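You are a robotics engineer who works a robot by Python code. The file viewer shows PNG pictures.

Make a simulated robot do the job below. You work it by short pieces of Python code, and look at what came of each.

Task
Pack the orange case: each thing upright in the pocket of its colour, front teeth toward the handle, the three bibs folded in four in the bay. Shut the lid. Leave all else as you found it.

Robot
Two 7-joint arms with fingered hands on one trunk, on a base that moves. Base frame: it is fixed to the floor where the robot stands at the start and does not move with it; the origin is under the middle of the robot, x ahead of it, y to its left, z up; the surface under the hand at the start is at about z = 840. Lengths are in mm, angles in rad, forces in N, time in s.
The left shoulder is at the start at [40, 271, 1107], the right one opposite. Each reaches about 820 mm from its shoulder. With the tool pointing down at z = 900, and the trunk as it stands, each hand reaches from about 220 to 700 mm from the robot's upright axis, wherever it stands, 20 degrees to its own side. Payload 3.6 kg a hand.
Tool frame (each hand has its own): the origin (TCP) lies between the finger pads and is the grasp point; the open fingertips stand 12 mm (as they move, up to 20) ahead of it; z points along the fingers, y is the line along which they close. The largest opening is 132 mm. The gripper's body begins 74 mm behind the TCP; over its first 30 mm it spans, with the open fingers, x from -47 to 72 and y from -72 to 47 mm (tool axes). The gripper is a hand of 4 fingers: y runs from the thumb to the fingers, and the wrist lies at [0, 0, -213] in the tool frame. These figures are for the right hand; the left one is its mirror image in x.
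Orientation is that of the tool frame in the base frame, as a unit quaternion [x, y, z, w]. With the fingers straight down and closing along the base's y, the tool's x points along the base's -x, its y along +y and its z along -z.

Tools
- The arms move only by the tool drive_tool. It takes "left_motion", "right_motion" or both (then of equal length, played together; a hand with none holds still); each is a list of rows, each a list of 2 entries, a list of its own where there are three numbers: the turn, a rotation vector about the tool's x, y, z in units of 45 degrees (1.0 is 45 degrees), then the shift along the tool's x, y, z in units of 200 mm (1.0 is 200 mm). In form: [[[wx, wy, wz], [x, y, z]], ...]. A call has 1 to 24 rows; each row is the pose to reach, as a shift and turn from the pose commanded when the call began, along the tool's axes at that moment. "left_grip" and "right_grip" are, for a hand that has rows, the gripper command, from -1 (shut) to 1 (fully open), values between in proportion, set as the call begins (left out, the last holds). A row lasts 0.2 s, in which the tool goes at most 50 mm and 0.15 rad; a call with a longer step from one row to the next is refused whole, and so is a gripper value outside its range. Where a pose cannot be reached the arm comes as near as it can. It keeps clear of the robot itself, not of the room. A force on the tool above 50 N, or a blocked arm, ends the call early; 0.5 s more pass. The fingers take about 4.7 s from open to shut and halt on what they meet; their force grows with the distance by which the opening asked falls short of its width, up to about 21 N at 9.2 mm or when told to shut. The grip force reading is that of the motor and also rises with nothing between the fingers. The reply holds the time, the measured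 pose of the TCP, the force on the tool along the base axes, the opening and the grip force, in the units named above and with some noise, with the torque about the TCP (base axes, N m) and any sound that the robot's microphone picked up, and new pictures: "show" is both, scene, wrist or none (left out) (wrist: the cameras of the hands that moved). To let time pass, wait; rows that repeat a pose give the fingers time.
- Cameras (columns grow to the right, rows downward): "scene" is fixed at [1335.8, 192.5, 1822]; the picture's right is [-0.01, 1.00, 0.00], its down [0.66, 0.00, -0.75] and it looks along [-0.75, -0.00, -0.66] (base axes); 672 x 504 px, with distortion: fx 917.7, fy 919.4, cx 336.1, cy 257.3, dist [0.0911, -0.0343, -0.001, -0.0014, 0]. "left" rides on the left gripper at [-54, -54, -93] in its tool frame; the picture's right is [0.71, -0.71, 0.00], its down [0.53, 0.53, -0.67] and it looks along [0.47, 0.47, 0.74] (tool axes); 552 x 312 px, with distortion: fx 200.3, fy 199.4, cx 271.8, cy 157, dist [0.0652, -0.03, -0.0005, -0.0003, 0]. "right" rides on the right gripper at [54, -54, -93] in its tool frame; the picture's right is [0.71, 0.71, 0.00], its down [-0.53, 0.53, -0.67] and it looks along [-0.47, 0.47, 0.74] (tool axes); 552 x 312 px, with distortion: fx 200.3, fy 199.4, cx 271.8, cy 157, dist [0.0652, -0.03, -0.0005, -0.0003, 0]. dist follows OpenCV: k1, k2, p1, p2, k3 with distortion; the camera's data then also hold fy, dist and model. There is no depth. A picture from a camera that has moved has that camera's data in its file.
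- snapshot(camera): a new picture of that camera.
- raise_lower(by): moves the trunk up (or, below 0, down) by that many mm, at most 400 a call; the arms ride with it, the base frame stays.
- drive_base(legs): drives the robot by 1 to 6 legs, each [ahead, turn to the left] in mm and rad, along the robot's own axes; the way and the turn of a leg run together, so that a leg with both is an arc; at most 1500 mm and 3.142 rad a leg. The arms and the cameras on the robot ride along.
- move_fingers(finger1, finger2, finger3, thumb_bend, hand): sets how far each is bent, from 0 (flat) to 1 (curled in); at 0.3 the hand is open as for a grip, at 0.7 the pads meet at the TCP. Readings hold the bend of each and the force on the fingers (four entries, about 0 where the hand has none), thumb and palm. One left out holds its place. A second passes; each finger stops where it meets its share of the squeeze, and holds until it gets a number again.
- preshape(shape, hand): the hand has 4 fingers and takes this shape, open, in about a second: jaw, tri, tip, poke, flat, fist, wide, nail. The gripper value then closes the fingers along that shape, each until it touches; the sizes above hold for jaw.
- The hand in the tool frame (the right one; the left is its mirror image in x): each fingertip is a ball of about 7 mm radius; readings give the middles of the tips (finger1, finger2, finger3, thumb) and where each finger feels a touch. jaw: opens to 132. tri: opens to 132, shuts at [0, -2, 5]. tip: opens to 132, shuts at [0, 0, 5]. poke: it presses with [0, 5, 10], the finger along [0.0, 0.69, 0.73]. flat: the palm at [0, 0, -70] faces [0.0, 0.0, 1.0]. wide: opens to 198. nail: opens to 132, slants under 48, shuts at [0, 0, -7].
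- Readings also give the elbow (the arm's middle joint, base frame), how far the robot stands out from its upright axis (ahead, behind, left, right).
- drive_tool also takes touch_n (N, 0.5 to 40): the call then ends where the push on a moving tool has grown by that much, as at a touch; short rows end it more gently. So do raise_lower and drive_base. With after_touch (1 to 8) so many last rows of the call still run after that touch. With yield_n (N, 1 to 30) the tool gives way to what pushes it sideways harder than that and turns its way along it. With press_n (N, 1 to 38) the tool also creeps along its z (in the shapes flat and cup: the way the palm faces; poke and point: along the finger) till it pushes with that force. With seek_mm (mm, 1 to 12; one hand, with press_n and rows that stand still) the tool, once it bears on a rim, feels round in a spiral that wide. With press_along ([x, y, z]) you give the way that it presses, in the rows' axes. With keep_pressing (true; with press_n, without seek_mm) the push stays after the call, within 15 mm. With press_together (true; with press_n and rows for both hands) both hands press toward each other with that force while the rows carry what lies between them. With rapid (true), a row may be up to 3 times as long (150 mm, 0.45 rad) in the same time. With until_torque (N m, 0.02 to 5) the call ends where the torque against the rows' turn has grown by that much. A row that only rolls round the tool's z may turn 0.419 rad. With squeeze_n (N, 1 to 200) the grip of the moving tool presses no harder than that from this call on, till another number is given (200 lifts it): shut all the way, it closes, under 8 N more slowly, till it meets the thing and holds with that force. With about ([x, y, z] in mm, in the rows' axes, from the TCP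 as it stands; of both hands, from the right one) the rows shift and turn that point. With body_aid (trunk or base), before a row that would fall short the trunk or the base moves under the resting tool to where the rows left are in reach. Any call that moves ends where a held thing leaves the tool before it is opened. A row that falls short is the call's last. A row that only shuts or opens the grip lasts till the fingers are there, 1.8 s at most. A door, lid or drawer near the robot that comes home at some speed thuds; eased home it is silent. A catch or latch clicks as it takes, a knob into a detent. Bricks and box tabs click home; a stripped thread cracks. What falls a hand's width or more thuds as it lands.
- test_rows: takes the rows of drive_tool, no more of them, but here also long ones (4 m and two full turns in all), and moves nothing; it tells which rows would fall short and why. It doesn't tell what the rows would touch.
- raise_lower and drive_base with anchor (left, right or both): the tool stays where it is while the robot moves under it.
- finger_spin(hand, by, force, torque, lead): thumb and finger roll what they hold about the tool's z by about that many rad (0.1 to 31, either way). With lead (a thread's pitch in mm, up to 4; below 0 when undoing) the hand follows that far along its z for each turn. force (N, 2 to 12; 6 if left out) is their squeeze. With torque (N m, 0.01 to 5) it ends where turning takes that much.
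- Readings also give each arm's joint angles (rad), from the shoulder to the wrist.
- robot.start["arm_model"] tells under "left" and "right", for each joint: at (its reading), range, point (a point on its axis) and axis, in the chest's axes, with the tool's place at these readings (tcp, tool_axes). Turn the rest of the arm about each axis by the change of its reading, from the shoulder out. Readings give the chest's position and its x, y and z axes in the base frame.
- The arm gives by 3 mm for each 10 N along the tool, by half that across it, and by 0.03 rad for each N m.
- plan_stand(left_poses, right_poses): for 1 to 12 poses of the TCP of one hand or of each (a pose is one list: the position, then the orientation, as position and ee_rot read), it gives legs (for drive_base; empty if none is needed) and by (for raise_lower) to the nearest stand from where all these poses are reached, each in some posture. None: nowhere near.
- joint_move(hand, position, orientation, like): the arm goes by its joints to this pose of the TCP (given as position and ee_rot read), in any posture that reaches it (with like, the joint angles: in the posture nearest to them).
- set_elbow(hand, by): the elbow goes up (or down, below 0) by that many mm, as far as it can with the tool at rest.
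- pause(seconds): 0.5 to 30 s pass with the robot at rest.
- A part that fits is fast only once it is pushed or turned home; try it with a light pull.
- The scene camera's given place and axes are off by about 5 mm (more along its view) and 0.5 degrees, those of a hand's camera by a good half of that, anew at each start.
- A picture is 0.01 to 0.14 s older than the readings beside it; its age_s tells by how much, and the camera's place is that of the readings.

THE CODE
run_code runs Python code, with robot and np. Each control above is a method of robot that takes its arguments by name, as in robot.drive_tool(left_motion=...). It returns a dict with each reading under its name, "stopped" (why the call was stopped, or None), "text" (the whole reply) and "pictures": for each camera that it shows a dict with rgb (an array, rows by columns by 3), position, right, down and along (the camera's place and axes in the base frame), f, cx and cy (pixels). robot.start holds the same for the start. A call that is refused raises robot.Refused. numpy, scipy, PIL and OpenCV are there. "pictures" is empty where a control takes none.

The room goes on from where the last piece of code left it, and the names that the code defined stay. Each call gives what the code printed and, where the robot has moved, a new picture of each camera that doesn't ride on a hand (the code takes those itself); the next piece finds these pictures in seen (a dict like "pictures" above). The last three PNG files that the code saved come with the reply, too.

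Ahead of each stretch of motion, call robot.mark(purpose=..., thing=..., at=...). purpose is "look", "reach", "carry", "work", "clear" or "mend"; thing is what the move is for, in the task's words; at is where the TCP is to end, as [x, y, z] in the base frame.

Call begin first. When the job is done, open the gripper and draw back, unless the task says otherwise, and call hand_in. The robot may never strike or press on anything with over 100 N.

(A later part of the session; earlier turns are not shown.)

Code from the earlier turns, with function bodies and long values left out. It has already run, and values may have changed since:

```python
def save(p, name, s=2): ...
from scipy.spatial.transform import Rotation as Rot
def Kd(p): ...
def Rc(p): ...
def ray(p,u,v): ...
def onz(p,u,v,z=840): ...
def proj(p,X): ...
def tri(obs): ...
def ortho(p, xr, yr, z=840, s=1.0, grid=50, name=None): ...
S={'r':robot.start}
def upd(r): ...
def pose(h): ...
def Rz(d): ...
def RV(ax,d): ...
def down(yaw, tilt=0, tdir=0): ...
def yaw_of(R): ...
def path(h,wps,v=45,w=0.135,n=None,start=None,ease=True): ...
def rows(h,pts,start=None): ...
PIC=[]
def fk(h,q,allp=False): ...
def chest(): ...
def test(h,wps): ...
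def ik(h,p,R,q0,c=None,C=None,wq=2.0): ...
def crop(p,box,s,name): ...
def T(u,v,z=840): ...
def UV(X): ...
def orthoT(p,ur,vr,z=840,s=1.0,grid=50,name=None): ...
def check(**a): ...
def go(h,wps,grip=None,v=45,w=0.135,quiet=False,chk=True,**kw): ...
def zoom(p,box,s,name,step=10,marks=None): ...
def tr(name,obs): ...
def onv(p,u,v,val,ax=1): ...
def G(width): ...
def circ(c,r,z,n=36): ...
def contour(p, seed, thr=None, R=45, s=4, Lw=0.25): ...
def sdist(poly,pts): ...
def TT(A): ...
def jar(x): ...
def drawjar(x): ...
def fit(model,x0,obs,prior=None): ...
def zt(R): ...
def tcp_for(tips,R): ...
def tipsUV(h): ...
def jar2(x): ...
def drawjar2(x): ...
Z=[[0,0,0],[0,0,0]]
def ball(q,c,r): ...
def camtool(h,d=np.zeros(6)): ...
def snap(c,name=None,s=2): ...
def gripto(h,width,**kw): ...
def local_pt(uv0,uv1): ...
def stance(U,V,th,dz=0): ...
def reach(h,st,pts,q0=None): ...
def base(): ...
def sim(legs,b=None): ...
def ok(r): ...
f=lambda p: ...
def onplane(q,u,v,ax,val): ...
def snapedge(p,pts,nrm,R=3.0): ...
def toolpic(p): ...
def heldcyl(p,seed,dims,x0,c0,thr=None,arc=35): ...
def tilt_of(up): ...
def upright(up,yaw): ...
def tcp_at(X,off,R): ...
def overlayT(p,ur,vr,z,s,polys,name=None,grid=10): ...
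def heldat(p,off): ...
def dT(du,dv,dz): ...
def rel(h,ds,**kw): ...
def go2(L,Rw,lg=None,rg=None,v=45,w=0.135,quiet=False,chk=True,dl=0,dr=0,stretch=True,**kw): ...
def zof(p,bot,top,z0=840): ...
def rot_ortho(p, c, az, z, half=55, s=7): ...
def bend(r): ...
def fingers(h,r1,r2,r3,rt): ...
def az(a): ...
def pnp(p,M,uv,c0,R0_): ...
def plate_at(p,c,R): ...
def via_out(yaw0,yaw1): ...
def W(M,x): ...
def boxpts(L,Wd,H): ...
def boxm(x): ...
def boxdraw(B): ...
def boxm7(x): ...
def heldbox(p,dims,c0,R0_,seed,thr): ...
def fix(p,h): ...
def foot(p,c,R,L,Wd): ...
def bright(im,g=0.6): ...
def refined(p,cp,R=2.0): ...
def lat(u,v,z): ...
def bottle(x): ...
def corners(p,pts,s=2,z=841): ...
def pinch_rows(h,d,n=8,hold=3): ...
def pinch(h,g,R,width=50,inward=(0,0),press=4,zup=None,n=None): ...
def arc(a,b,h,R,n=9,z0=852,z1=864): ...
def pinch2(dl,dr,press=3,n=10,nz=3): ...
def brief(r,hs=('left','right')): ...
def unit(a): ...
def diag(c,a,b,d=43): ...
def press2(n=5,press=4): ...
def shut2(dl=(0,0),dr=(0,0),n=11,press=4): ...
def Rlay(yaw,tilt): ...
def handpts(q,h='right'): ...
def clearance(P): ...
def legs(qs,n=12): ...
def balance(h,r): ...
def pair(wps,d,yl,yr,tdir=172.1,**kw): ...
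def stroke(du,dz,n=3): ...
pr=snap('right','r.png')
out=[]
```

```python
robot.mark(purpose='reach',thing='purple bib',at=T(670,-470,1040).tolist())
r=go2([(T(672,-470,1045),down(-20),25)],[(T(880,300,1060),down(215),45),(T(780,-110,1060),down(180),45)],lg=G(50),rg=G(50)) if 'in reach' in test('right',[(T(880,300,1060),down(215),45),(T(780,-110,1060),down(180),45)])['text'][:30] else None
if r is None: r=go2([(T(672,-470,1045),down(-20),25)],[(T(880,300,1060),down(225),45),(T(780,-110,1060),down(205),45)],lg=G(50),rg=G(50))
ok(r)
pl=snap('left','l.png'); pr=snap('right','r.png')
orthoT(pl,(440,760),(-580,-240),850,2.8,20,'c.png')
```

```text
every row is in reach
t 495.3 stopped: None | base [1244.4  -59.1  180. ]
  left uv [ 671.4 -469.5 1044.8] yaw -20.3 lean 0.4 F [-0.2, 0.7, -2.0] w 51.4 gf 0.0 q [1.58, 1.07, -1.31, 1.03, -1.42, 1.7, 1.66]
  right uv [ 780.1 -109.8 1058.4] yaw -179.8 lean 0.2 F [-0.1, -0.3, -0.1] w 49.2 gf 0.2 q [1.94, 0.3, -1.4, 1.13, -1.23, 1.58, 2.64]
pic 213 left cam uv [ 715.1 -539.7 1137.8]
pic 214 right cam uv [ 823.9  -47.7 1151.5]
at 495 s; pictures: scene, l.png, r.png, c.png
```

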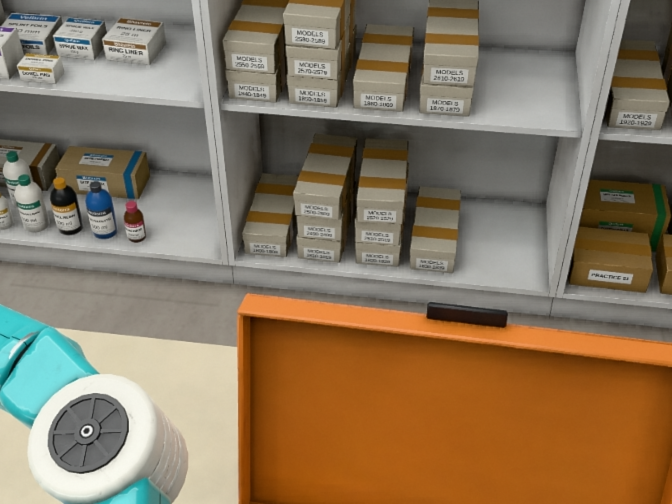

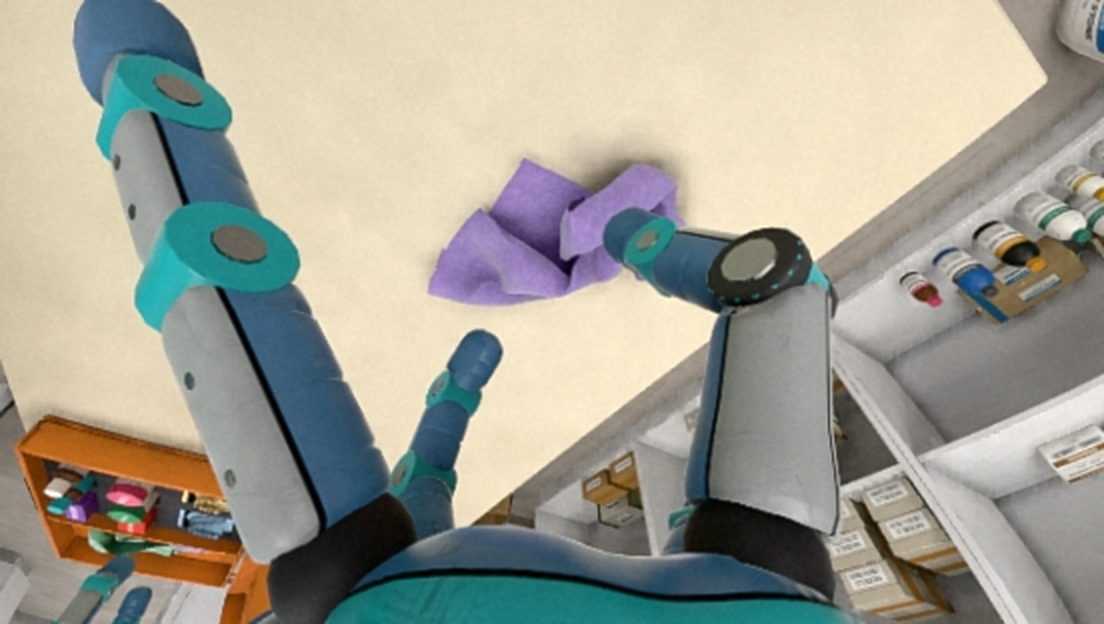

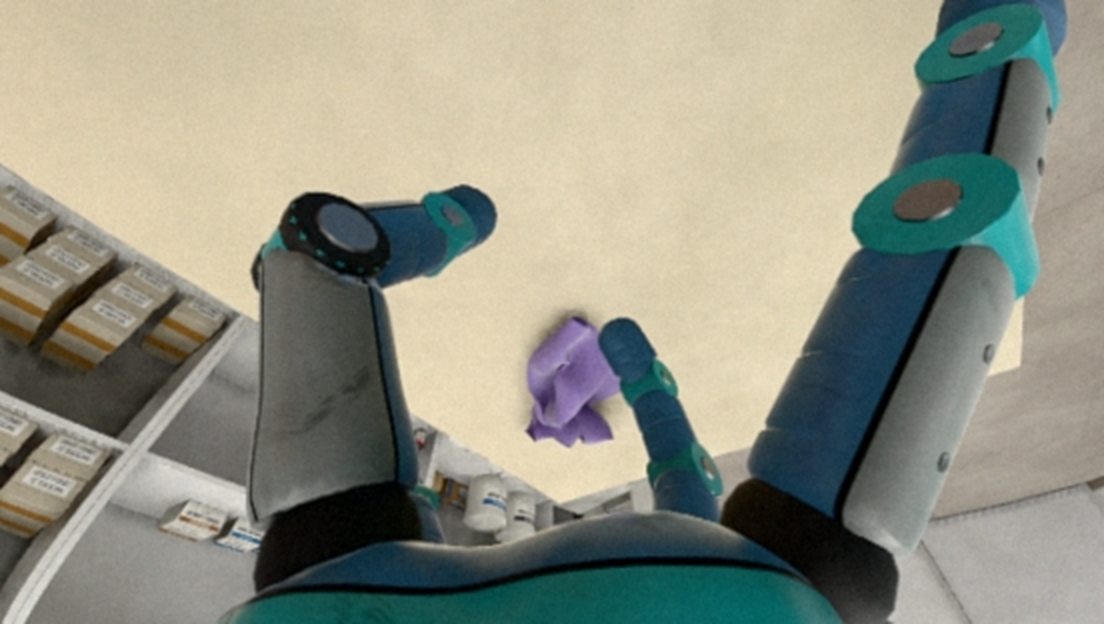

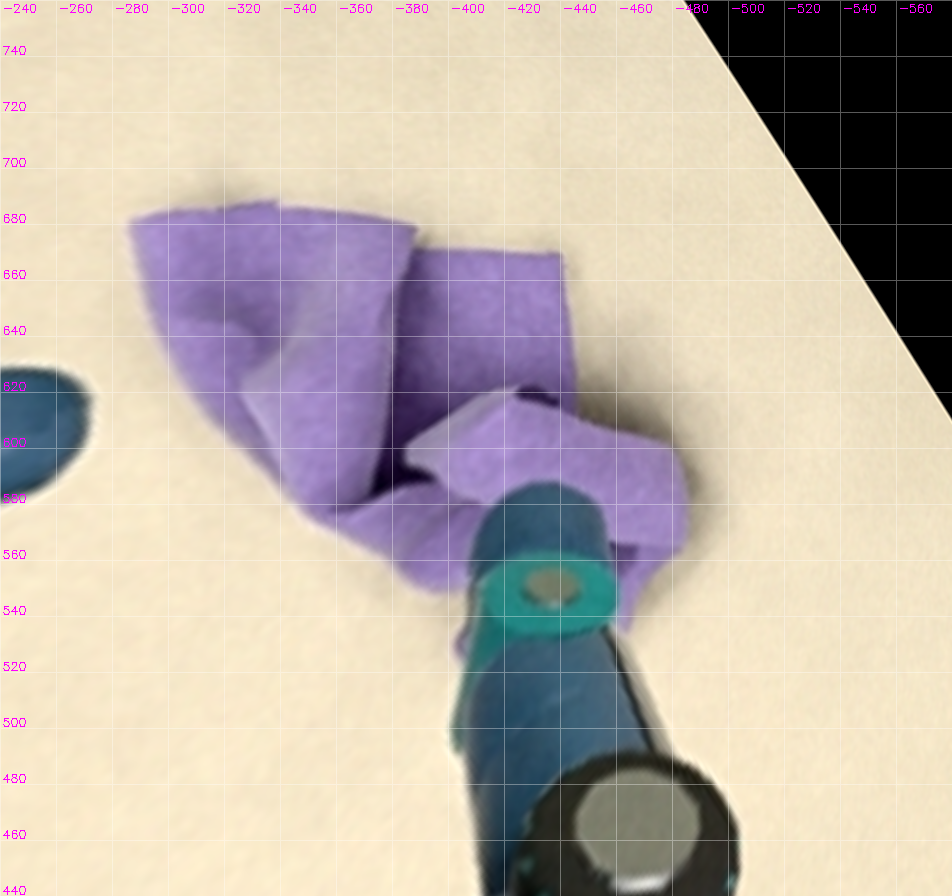

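```python
c1=corners(pl,[(524,158),(490,210),(583,186)],z=842); print(c1)
n1=unit((-1,1)); g=c1[0]+n1*24
RLp=down(-143)
robot.mark(purpose='reach',thing='purple bib',at=T(*g,851).tolist())
ok(go('left',[(T(g[0]+12,g[1]-12,900),RLp,30),(T(g[0]+3,g[1]-3,866),RLp,14),(T(*g,854),RLp,10)],grip=G(16)))
r=upd(robot.drive_tool(left_motion=[Z]*4,press_n=5)); brief(r,('left',))
pl=snap('left','l0.png')
robot.mark(purpose='work',thing='purple bib',at=T(g[0]+90,g[1]-30,851).tolist())
r=upd(robot.drive_tool(left_motion=pinch_rows('left',(90,-30),7,0),press_n=5)); brief(r,('left',))
pl=snap('left','l.png'); pr=snap('right','r.png')
```

```text
[[ 667.6 -437.2]
 [ 669.5 -387. ]
 [ 618.8 -443.4]]
t 499.7 stopped: None | base [1244.4  -59.1  180. ]
  left uv [ 650.2 -420.7  854. ] yaw -142.8 lean 0.1 F [-0.5, 0.4, -2.0] w 15.5 gf 0.1 q [1.3, 0.84, -1.31, 0.95, -1.56, 1.39, -0.42]
t 500.7 stopped: None | base [1244.4  -59.1  180. ]
  left uv [ 649.4 -420.2  850. ] yaw -142.8 lean 0.2 F [-0.2, 0.7, 5.7] w 15.9 gf 0.1 q [1.29, 0.84, -1.31, 0.94, -1.56, 1.38, -0.42]
pic 215 left cam uv [ 567.2 -423.5  943.1]
t 502.6 stopped: None | base [1244.4  -59.   180. ]
  left uv [ 738.1 -449.6  850.5] yaw -142.8 lean 0.4 F [-1.8, 0.8, 5.1] w 16.3 gf 0.0 q [1.18, 1.17, -1.3, 1.49, -1.58, 1.31, -0.21]
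pic 216 left cam uv [ 655.9 -453.3  943.6]
pic 217 right cam uv [ 823.9  -47.2 1151.3]
at 503 s; pictures: scene, l0.png, l.png, r.png
```

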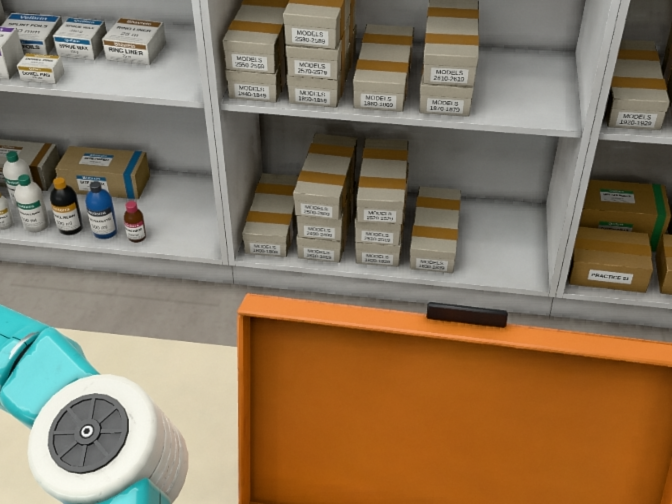

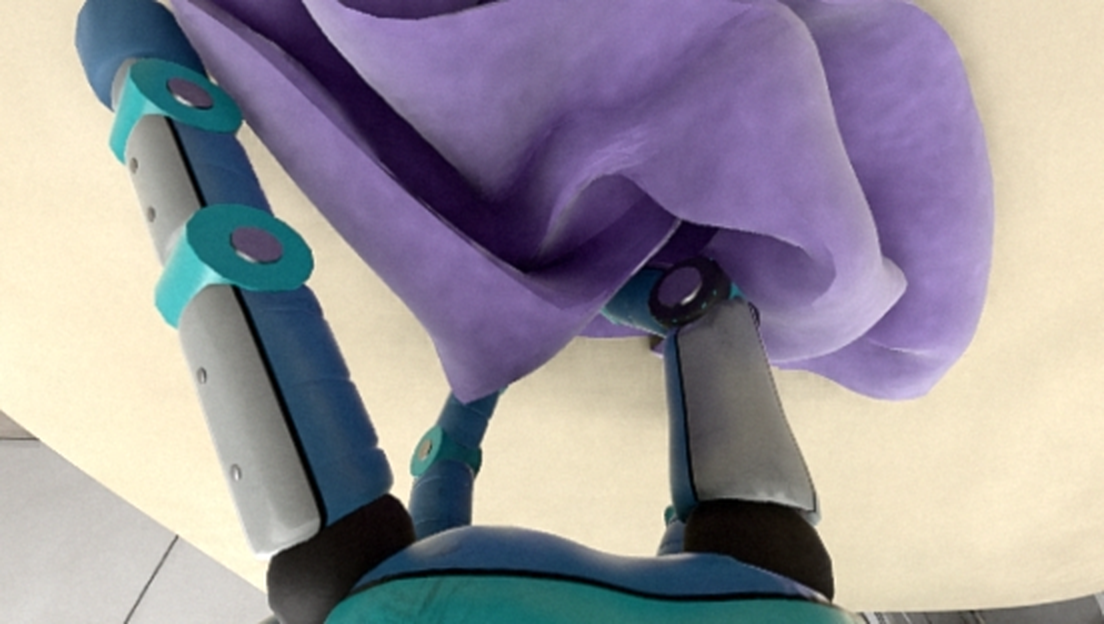

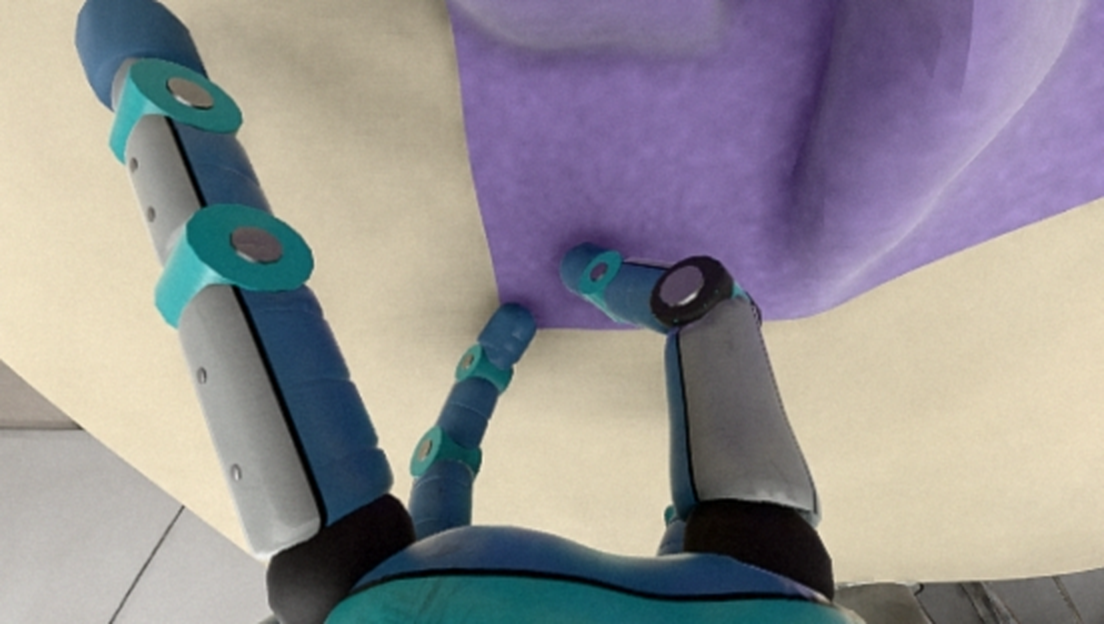

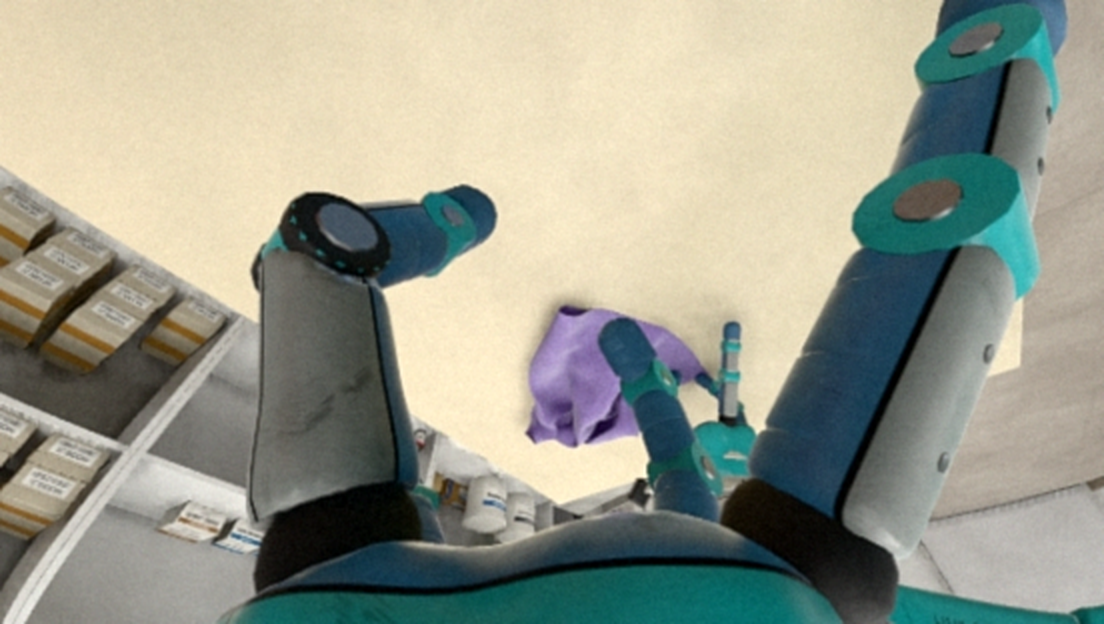

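```python
e=corners(pl,[(503,327),(470,170),(640,329)],z=841); print(e)
g,a,n1=diag(e[0],e[1],e[2],43); print(g,a); RLp=down(a-180-97.9)
robot.mark(purpose='reach',thing='purple bib',at=T(*g,851).tolist())
ok(go('left',[(T(738,-449.6,866),RLp,8)]))
ok(go('left',[(T(*g,866),RLp,5),(T(*g,854),RLp,6)],grip=G(50)))
if abs(S['r']['left_width']-50)>4: print('width',S['r']['left_width'])
r=upd(robot.drive_tool(left_motion=[Z]*4,press_n=5)); brief(r,('left',))
r=upd(robot.drive_tool(left_motion=pinch_rows('left',14*n1,9),left_grip=-1,press_n=5)); brief(r,('left',))
L0=UV(pose('left')[0])
ok(go('left',[(T(L0[0],L0[1],872),RLp,8),(T(L0[0]+10,L0[1],915),RLp,18)],grip=-1))
pl=snap('left','l.png'); pr=snap('right','r.png')
```

```text
[[ 753.8 -467. ]
 [ 697.7 -471.7]
 [ 754.8 -418.4]]
[ 722.4 -437.6] 136.84985889142513
t 503.6 stopped: None | base [1244.4  -59.1  180. ]
  left uv [ 740.  -450.8  862.2] yaw -141.2 lean 0.4 F [-0.8, 0.6, -1.5] w 14.8 gf 0.1 q [1.2, 1.18, -1.3, 1.5, -1.57, 1.35, -0.18]
t 505.3 stopped: None | base [1244.4  -59.1  180. ]
  left uv [ 722.1 -437.2  853.8] yaw -140.7 lean 0.3 F [-0.4, 0.6, -1.4] w 48.8 gf 0.0 q [1.21, 1.1, -1.3, 1.42, -1.59, 1.35, -0.18]
t 506.3 stopped: None | base [1244.4  -59.1  180. ]
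  left uv [ 722.  -437.4  850. ] yaw -140.7 lean 0.1 F [0.3, -0.3, 6.3] w 50.7 gf 0.0 q [1.2, 1.1, -1.3, 1.42, -1.59, 1.34, -0.18]
t 509.2 stopped: None | base [1244.4  -59.1  180. ]
  left uv [ 711.4 -427.6  850.6] yaw -140.7 lean 0.2 F [-0.4, -0.4, 5.7] w 0.0 gf 21.1 q [1.22, 1.06, -1.3, 1.37, -1.59, 1.35, -0.19]
t 511.1 stopped: None | base [1244.4  -59.   180. ]
  left uv [ 722.2 -427.8  911.6] yaw -141.2 lean 0.1 F [-1.1, 0.3, -1.4] w 0.0 gf 20.9 q [1.29, 1.14, -1.26, 1.47, -1.53, 1.45, -0.16]
pic 218 left cam uv [ 639.  -433.3 1004.2]
pic 219 right cam uv [ 823.7  -47.6 1151.3]
at 511 s; pictures: scene, l.png, r.png
```

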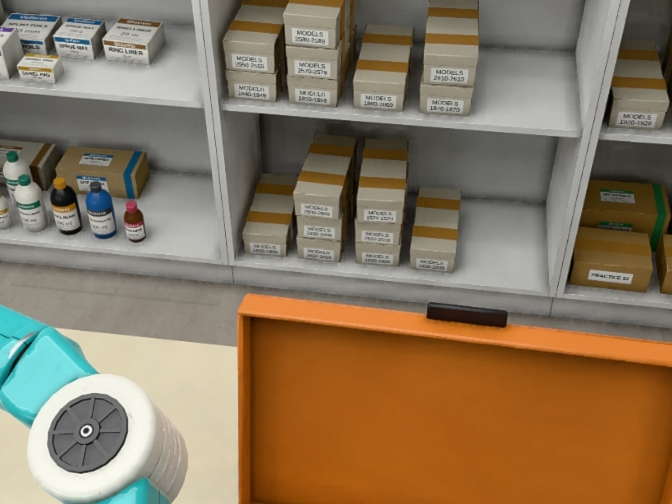

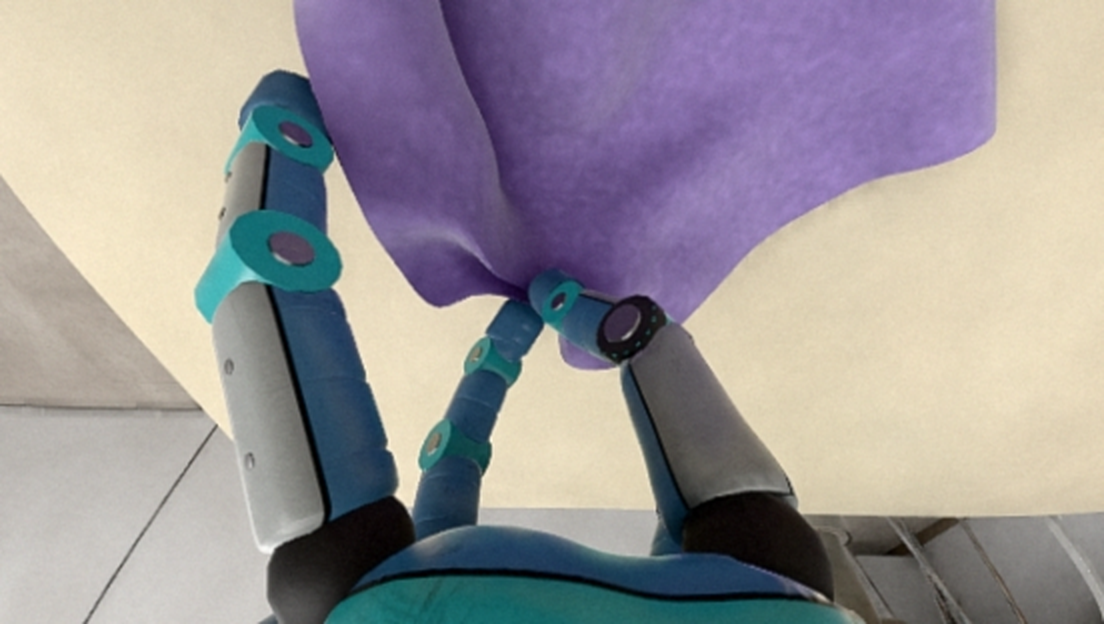

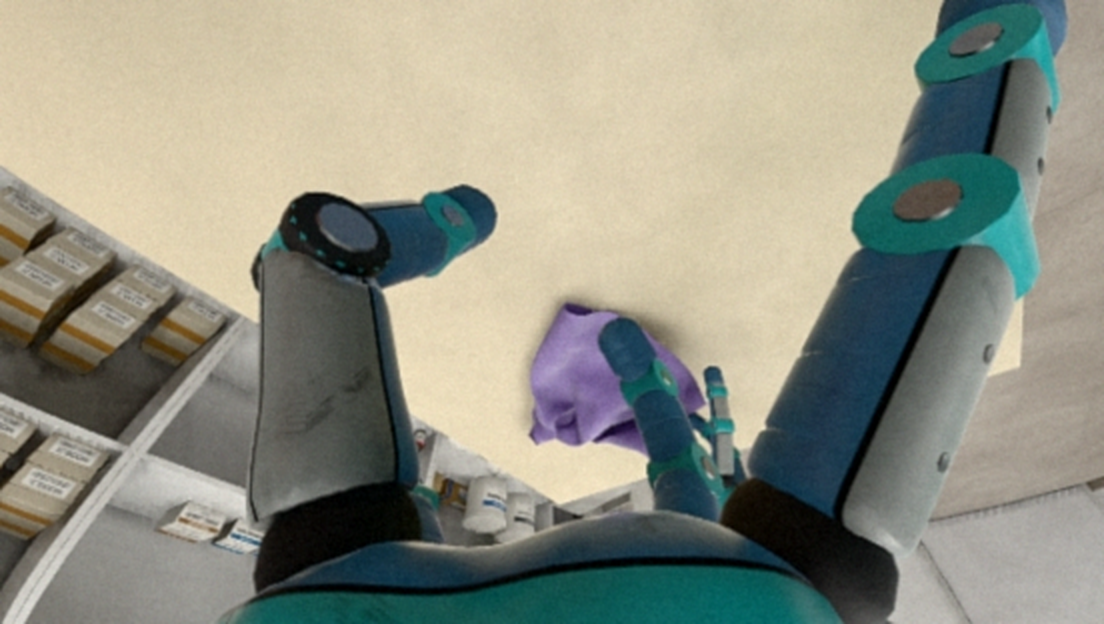

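```python
robot.mark(purpose='work',thing='purple bib',at=T(770,-170,1225).tolist())
r=go2([(T(730,-400,1080),RLp,35),(T(750,-300,1215),RLp,35),(T(770,-170,1225),RLp,30)],[(T(900,110,1080),down(186),40)],lg=-1,stretch=False); ok(r)
pl=snap('left','l.png'); pr=snap('right','r.png')
```

```text
t 514.9 stopped: None | base [1244.4  -59.1  180. ]
  left uv [ 770.7 -169.1 1224.2] yaw -141.1 lean 0.2 F [-0.2, 0.3, -1.8] w 0.0 gf 21.5 q [2.15, 0.7, -1.44, 1.16, -1.01, 1.83, 0.21]
  right uv [ 901.   109.1 1079.7] yaw -174.3 lean 0.2 F [0.0, -0.4, -0.2] w 49.6 gf 0.1 q [1.84, 1.12, -1.3, 2.14, -1.13, 1.55, 2.74]
pic 220 left cam uv [ 687.8 -175.  1317.1]
pic 221 right cam uv [ 938.5  175.9 1172.3]
at 516 s; pictures: scene, l.png, r.png
```

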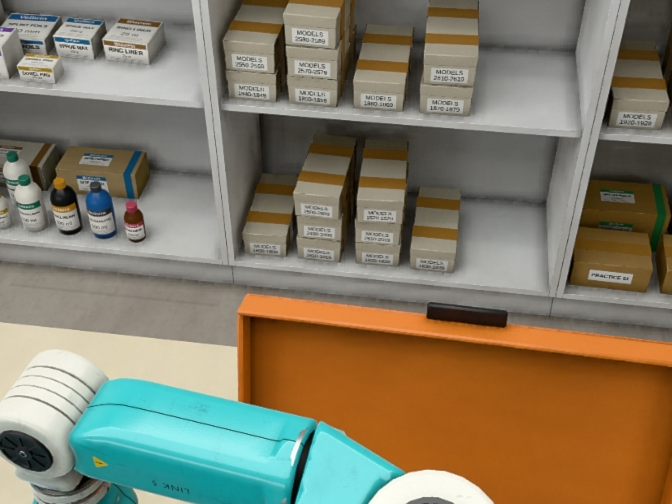

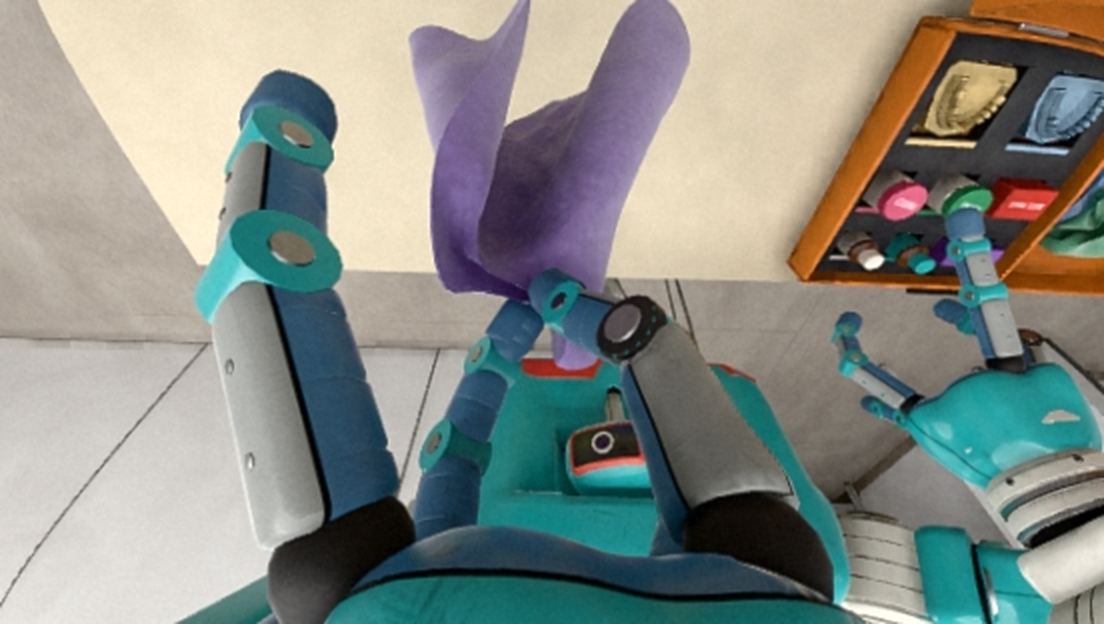

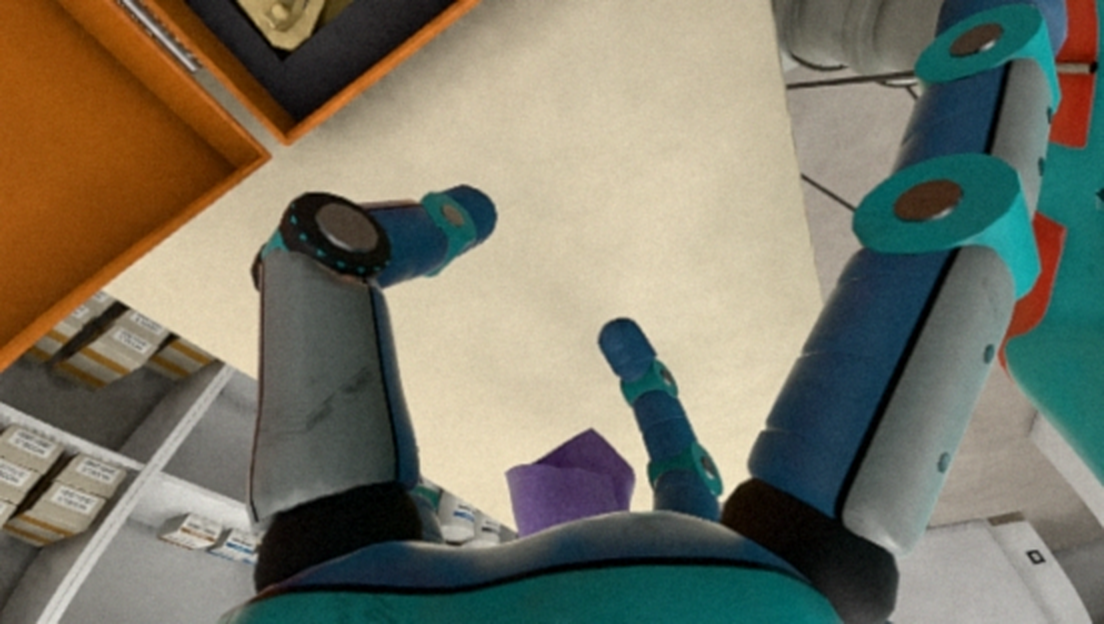

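```python
robot.mark(purpose='work',thing='purple bib',at=T(955,-385,885).tolist())
ok(go('left',[(T(760,-140,1195),RLp,22),(T(790,-175,1165),RLp,20),(T(880,-290,1015),RLp,28),(T(955,-385,885),RLp,26)],grip=-1))
ok(go('right',[(T(860,-40,1040),down(186),40)]))
pl=snap('left','l.png'); pr=snap('right','r.png')
orthoT(pr,(620,1040),(-480,-20),845,2.0,20,'c.png')
```

```text
t 520.0 stopped: None | base [1244.4  -59.   180. ]
  left uv [ 954.2 -384.1  884.2] yaw -141.2 lean 0.4 F [-0.7, 0.2, -1.6] w 0.0 gf 21.0 q [1.52, 1.54, -1.79, 2.47, -1.73, 1.12, 0.49]
t 521.4 stopped: None | base [1244.4  -59.1  180. ]
  right uv [ 860.6  -40.4 1039.7] yaw -174.3 lean 0.1 F [0.2, 0.0, -0.1] w 49.6 gf 0.1 q [1.87, 0.6, -1.38, 1.74, -1.24, 1.49, 2.84]
pic 222 left cam uv [ 871.9 -388.8  977.8]
pic 223 right cam uv [ 897.5   26.4 1133.1]
at 521 s; pictures: scene, l.png, r.png, c.png
```

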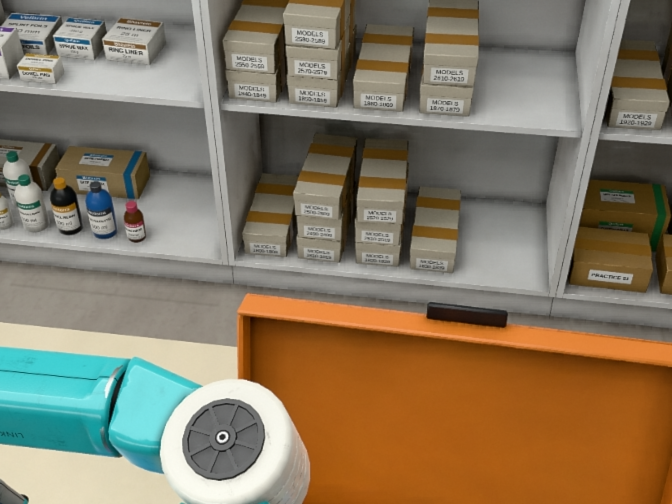

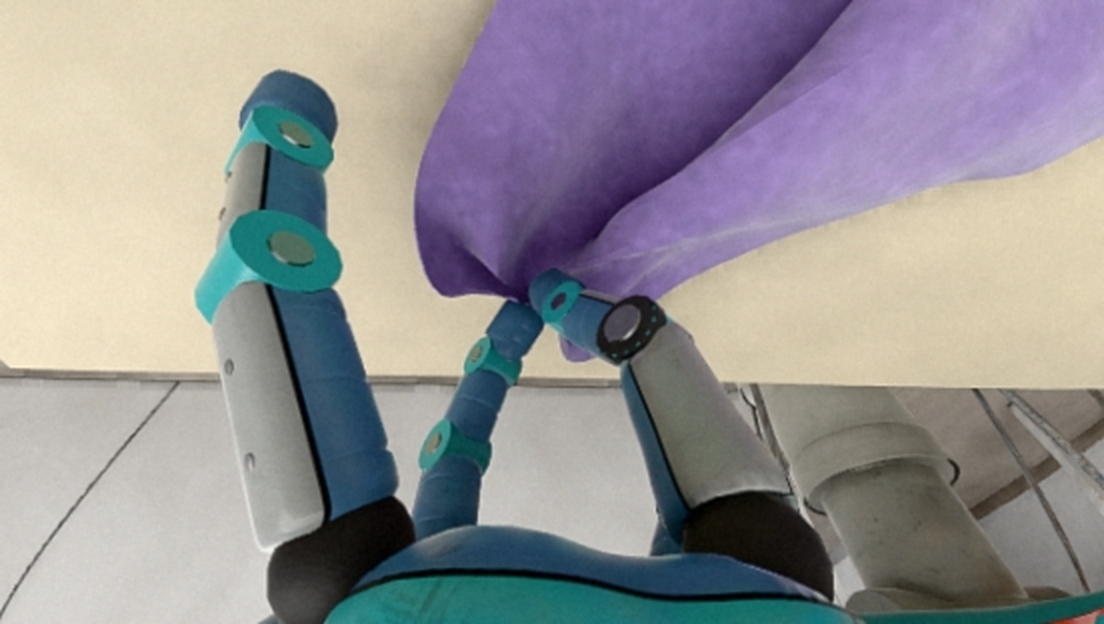

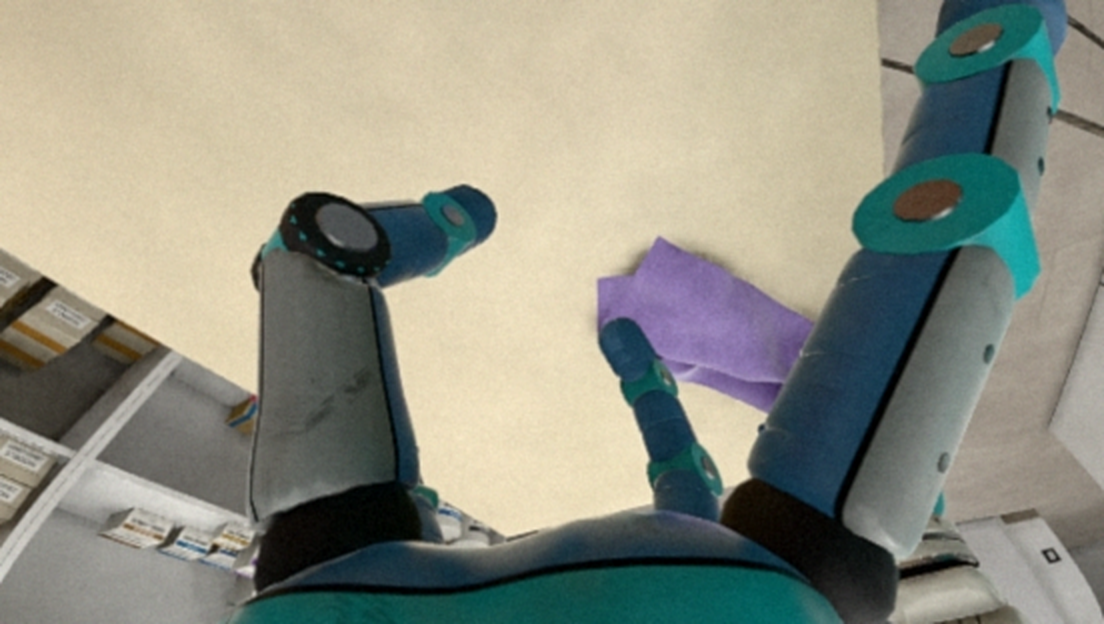

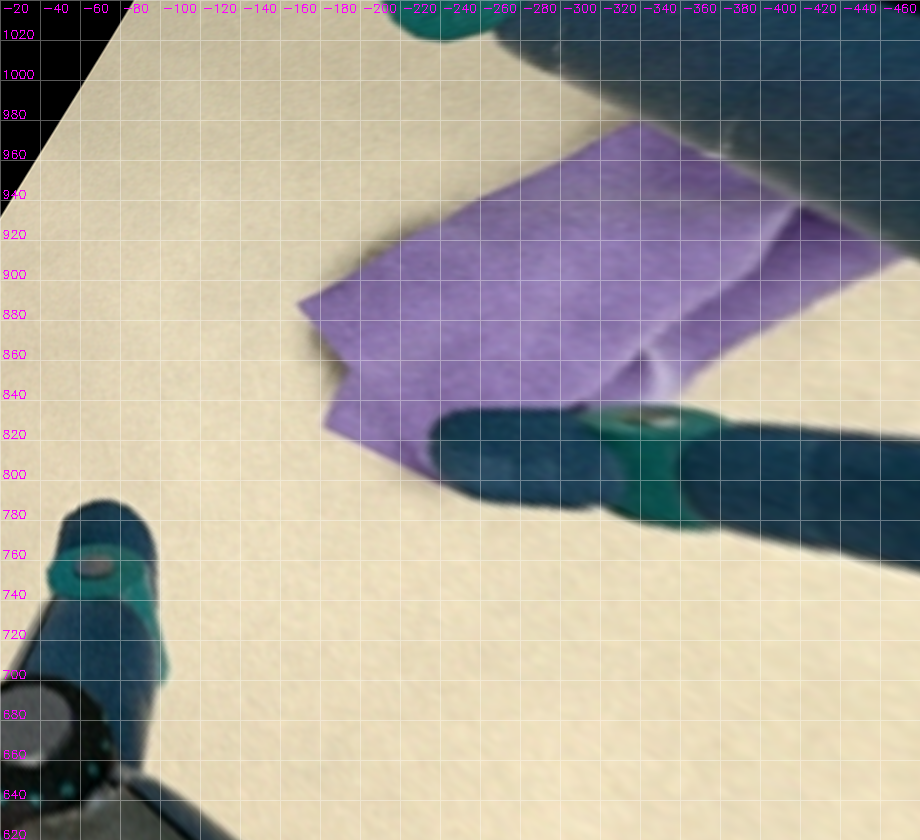

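```python
zoom(pr,(285,105,420,215),7,'a.png')
RRp=down(-19)
robot.mark(purpose='reach',thing='purple bib',at=T(880,-210,851).tolist())
ok(go('right',[(T(865,-130,1000),down(-90),30),(T(868,-195,955),RRp,25)]))
pr=snap('right','r.png')
orthoT(pr,(760,1020),(-360,-100),847,3.4,20,'c.png')
```

```text
t 526.1 stopped: None | base [1244.4  -59.   180. ]
  right uv [ 868.2 -194.1  955.2] yaw -18.6 lean 0.3 F [0.2, 0.1, -0.1] w 49.6 gf 0.3 q [1.76, 0.04, -1.32, 1.24, -1.48, 1.52, 0.14]
pic 224 right cam uv [ 807.4 -239.4 1047.8]
at 526 s; pictures: scene, a.png, r.png, c.png
```

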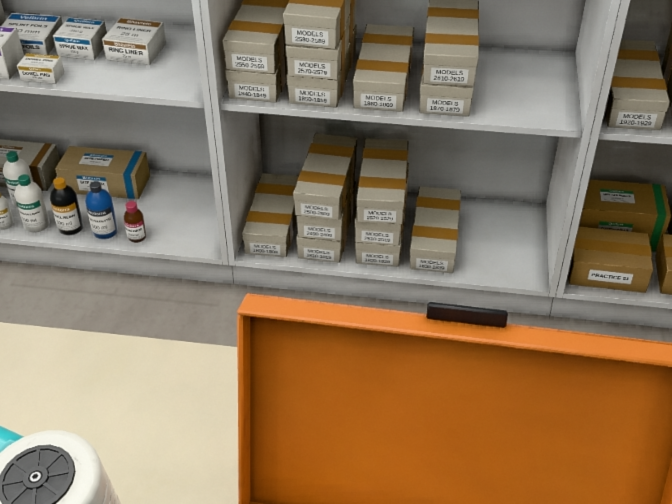

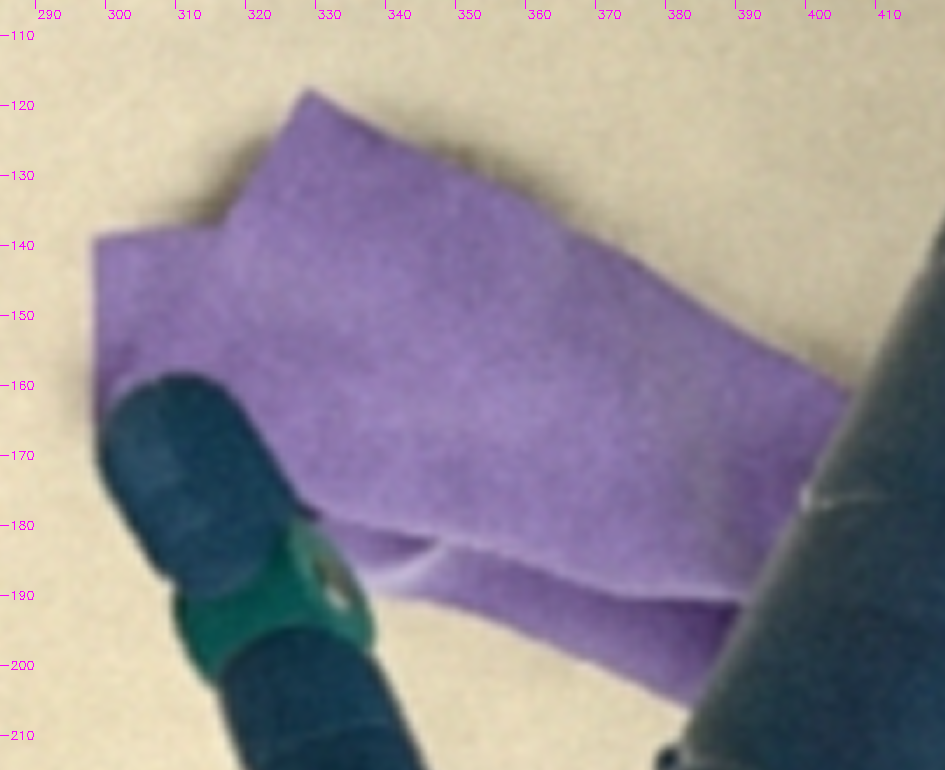

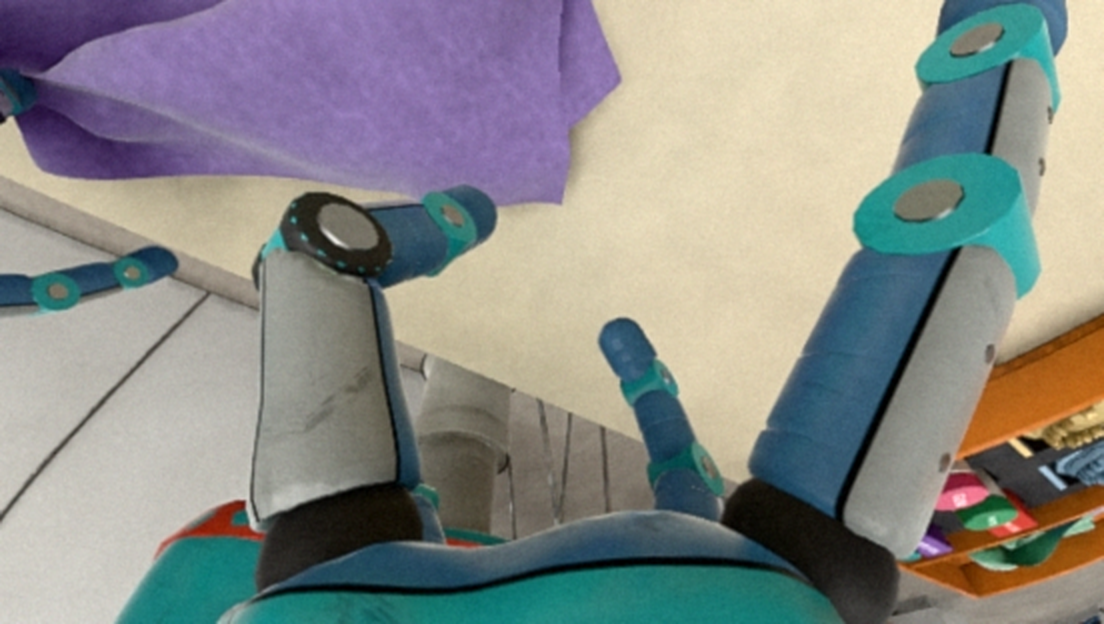

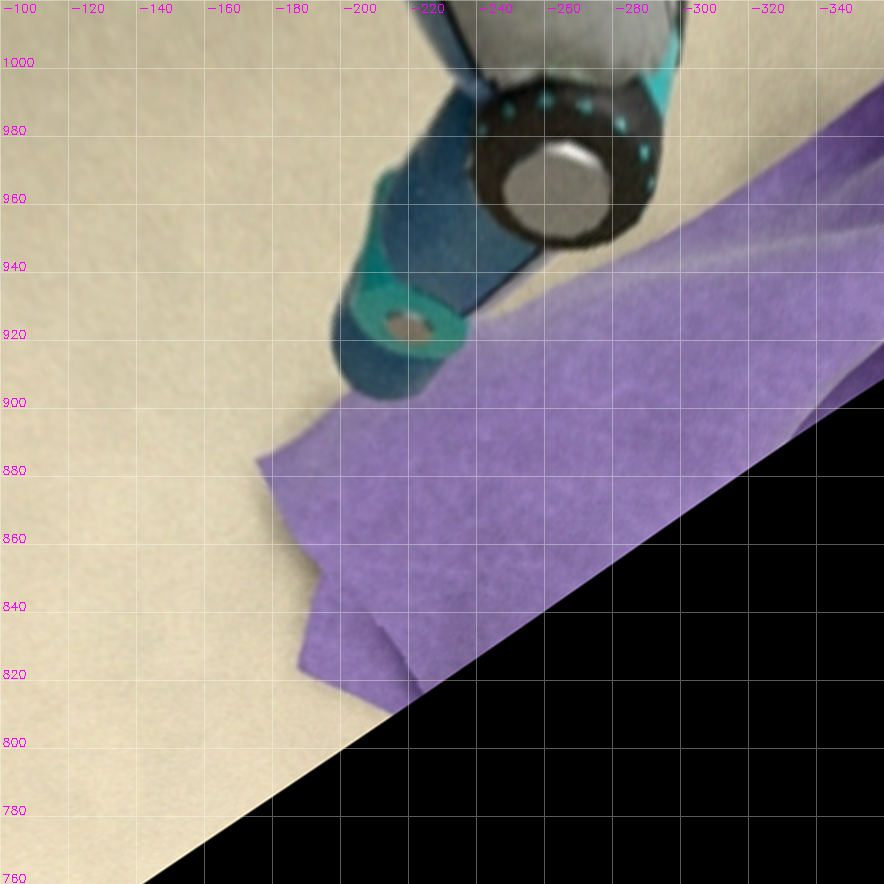

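```python
c2=corners(pr,[(562,204),(570,130),(500,206)],z=843); print(c2)
th=c2[0]+unit((-0.2,-1))*10; g=th+32*np.array([np.cos(np.radians(79)),np.sin(np.radians(79))])
Rt=RRp*Rot.from_rotvec([-0.035,0,0])
ok(go('right',[(T(*g,885),Rt,20),(T(*g,855),Rt,10)]))
r=upd(robot.drive_tool(right_motion=[Z]*4,press_n=4)); brief(r,('right',)); print(tipsUV('right').round(0))
robot.mark(purpose='work',thing='purple bib',at=T(g[0]+62,g[1]+62,852).tolist())
ok(go('left',[(T(945,-340,895),RLp,20)],grip=-1))
r=upd(robot.drive_tool(right_motion=pinch_rows('right',(62,62),7,0),press_n=4)); brief(r,('right',))
pr=snap('right','r.png'); pl=snap('left','l.png')
```

```text
[[ 885.9 -173. ]
 [ 853.  -192.4]
 [ 906.2 -200.5]]
t 528.7 stopped: None | base [1244.4  -59.   180. ]
  right uv [ 890.3 -153.   855.4] yaw -19.0 lean 1.7 F [-0.2, -0.2, 0.0] w 49.6 gf 0.1 q [1.59, 0.1, -1.49, 1.43, -1.61, 1.38, 0.26]
t 529.8 stopped: None | base [1244.4  -59.   180. ]
  right uv [ 889.8 -153.6  851.8] yaw -19.0 lean 1.4 F [-0.1, -0.5, 4.6] w 49.6 gf 0.2 q [1.58, 0.1, -1.49, 1.43, -1.61, 1.38, 0.26]
[[ 795. -136.  862.]
 [ 895. -123.  847.]
 [ 980. -170.  857.]
 [ 884. -184.  847.]]
t 530.7 stopped: None | base [1244.4  -59.1  180. ]
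  left uv [ 944.6 -339.7  895.1] yaw -140.6 lean 0.3 F [-0.7, 0.4, -2.1] w 0.0 gf 20.9 q [1.56, 1.38, -1.73, 2.45, -1.67, 1.17, 0.63]
t 532.6 stopped: None | base [1244.4  -59.   180. ]
  right uv [951.8 -90.8 852.1] yaw -19.0 lean 1.4 F [-0.7, -0.6, 3.3] w 49.2 gf 0.0 q [1.56, 0.28, -1.53, 1.86, -1.69, 1.36, 0.52]
pic 225 right cam uv [ 890.6 -137.6  944. ]
pic 226 left cam uv [ 861.4 -346.4  987.3]
at 533 s; pictures: scene, r.png, l.png
```

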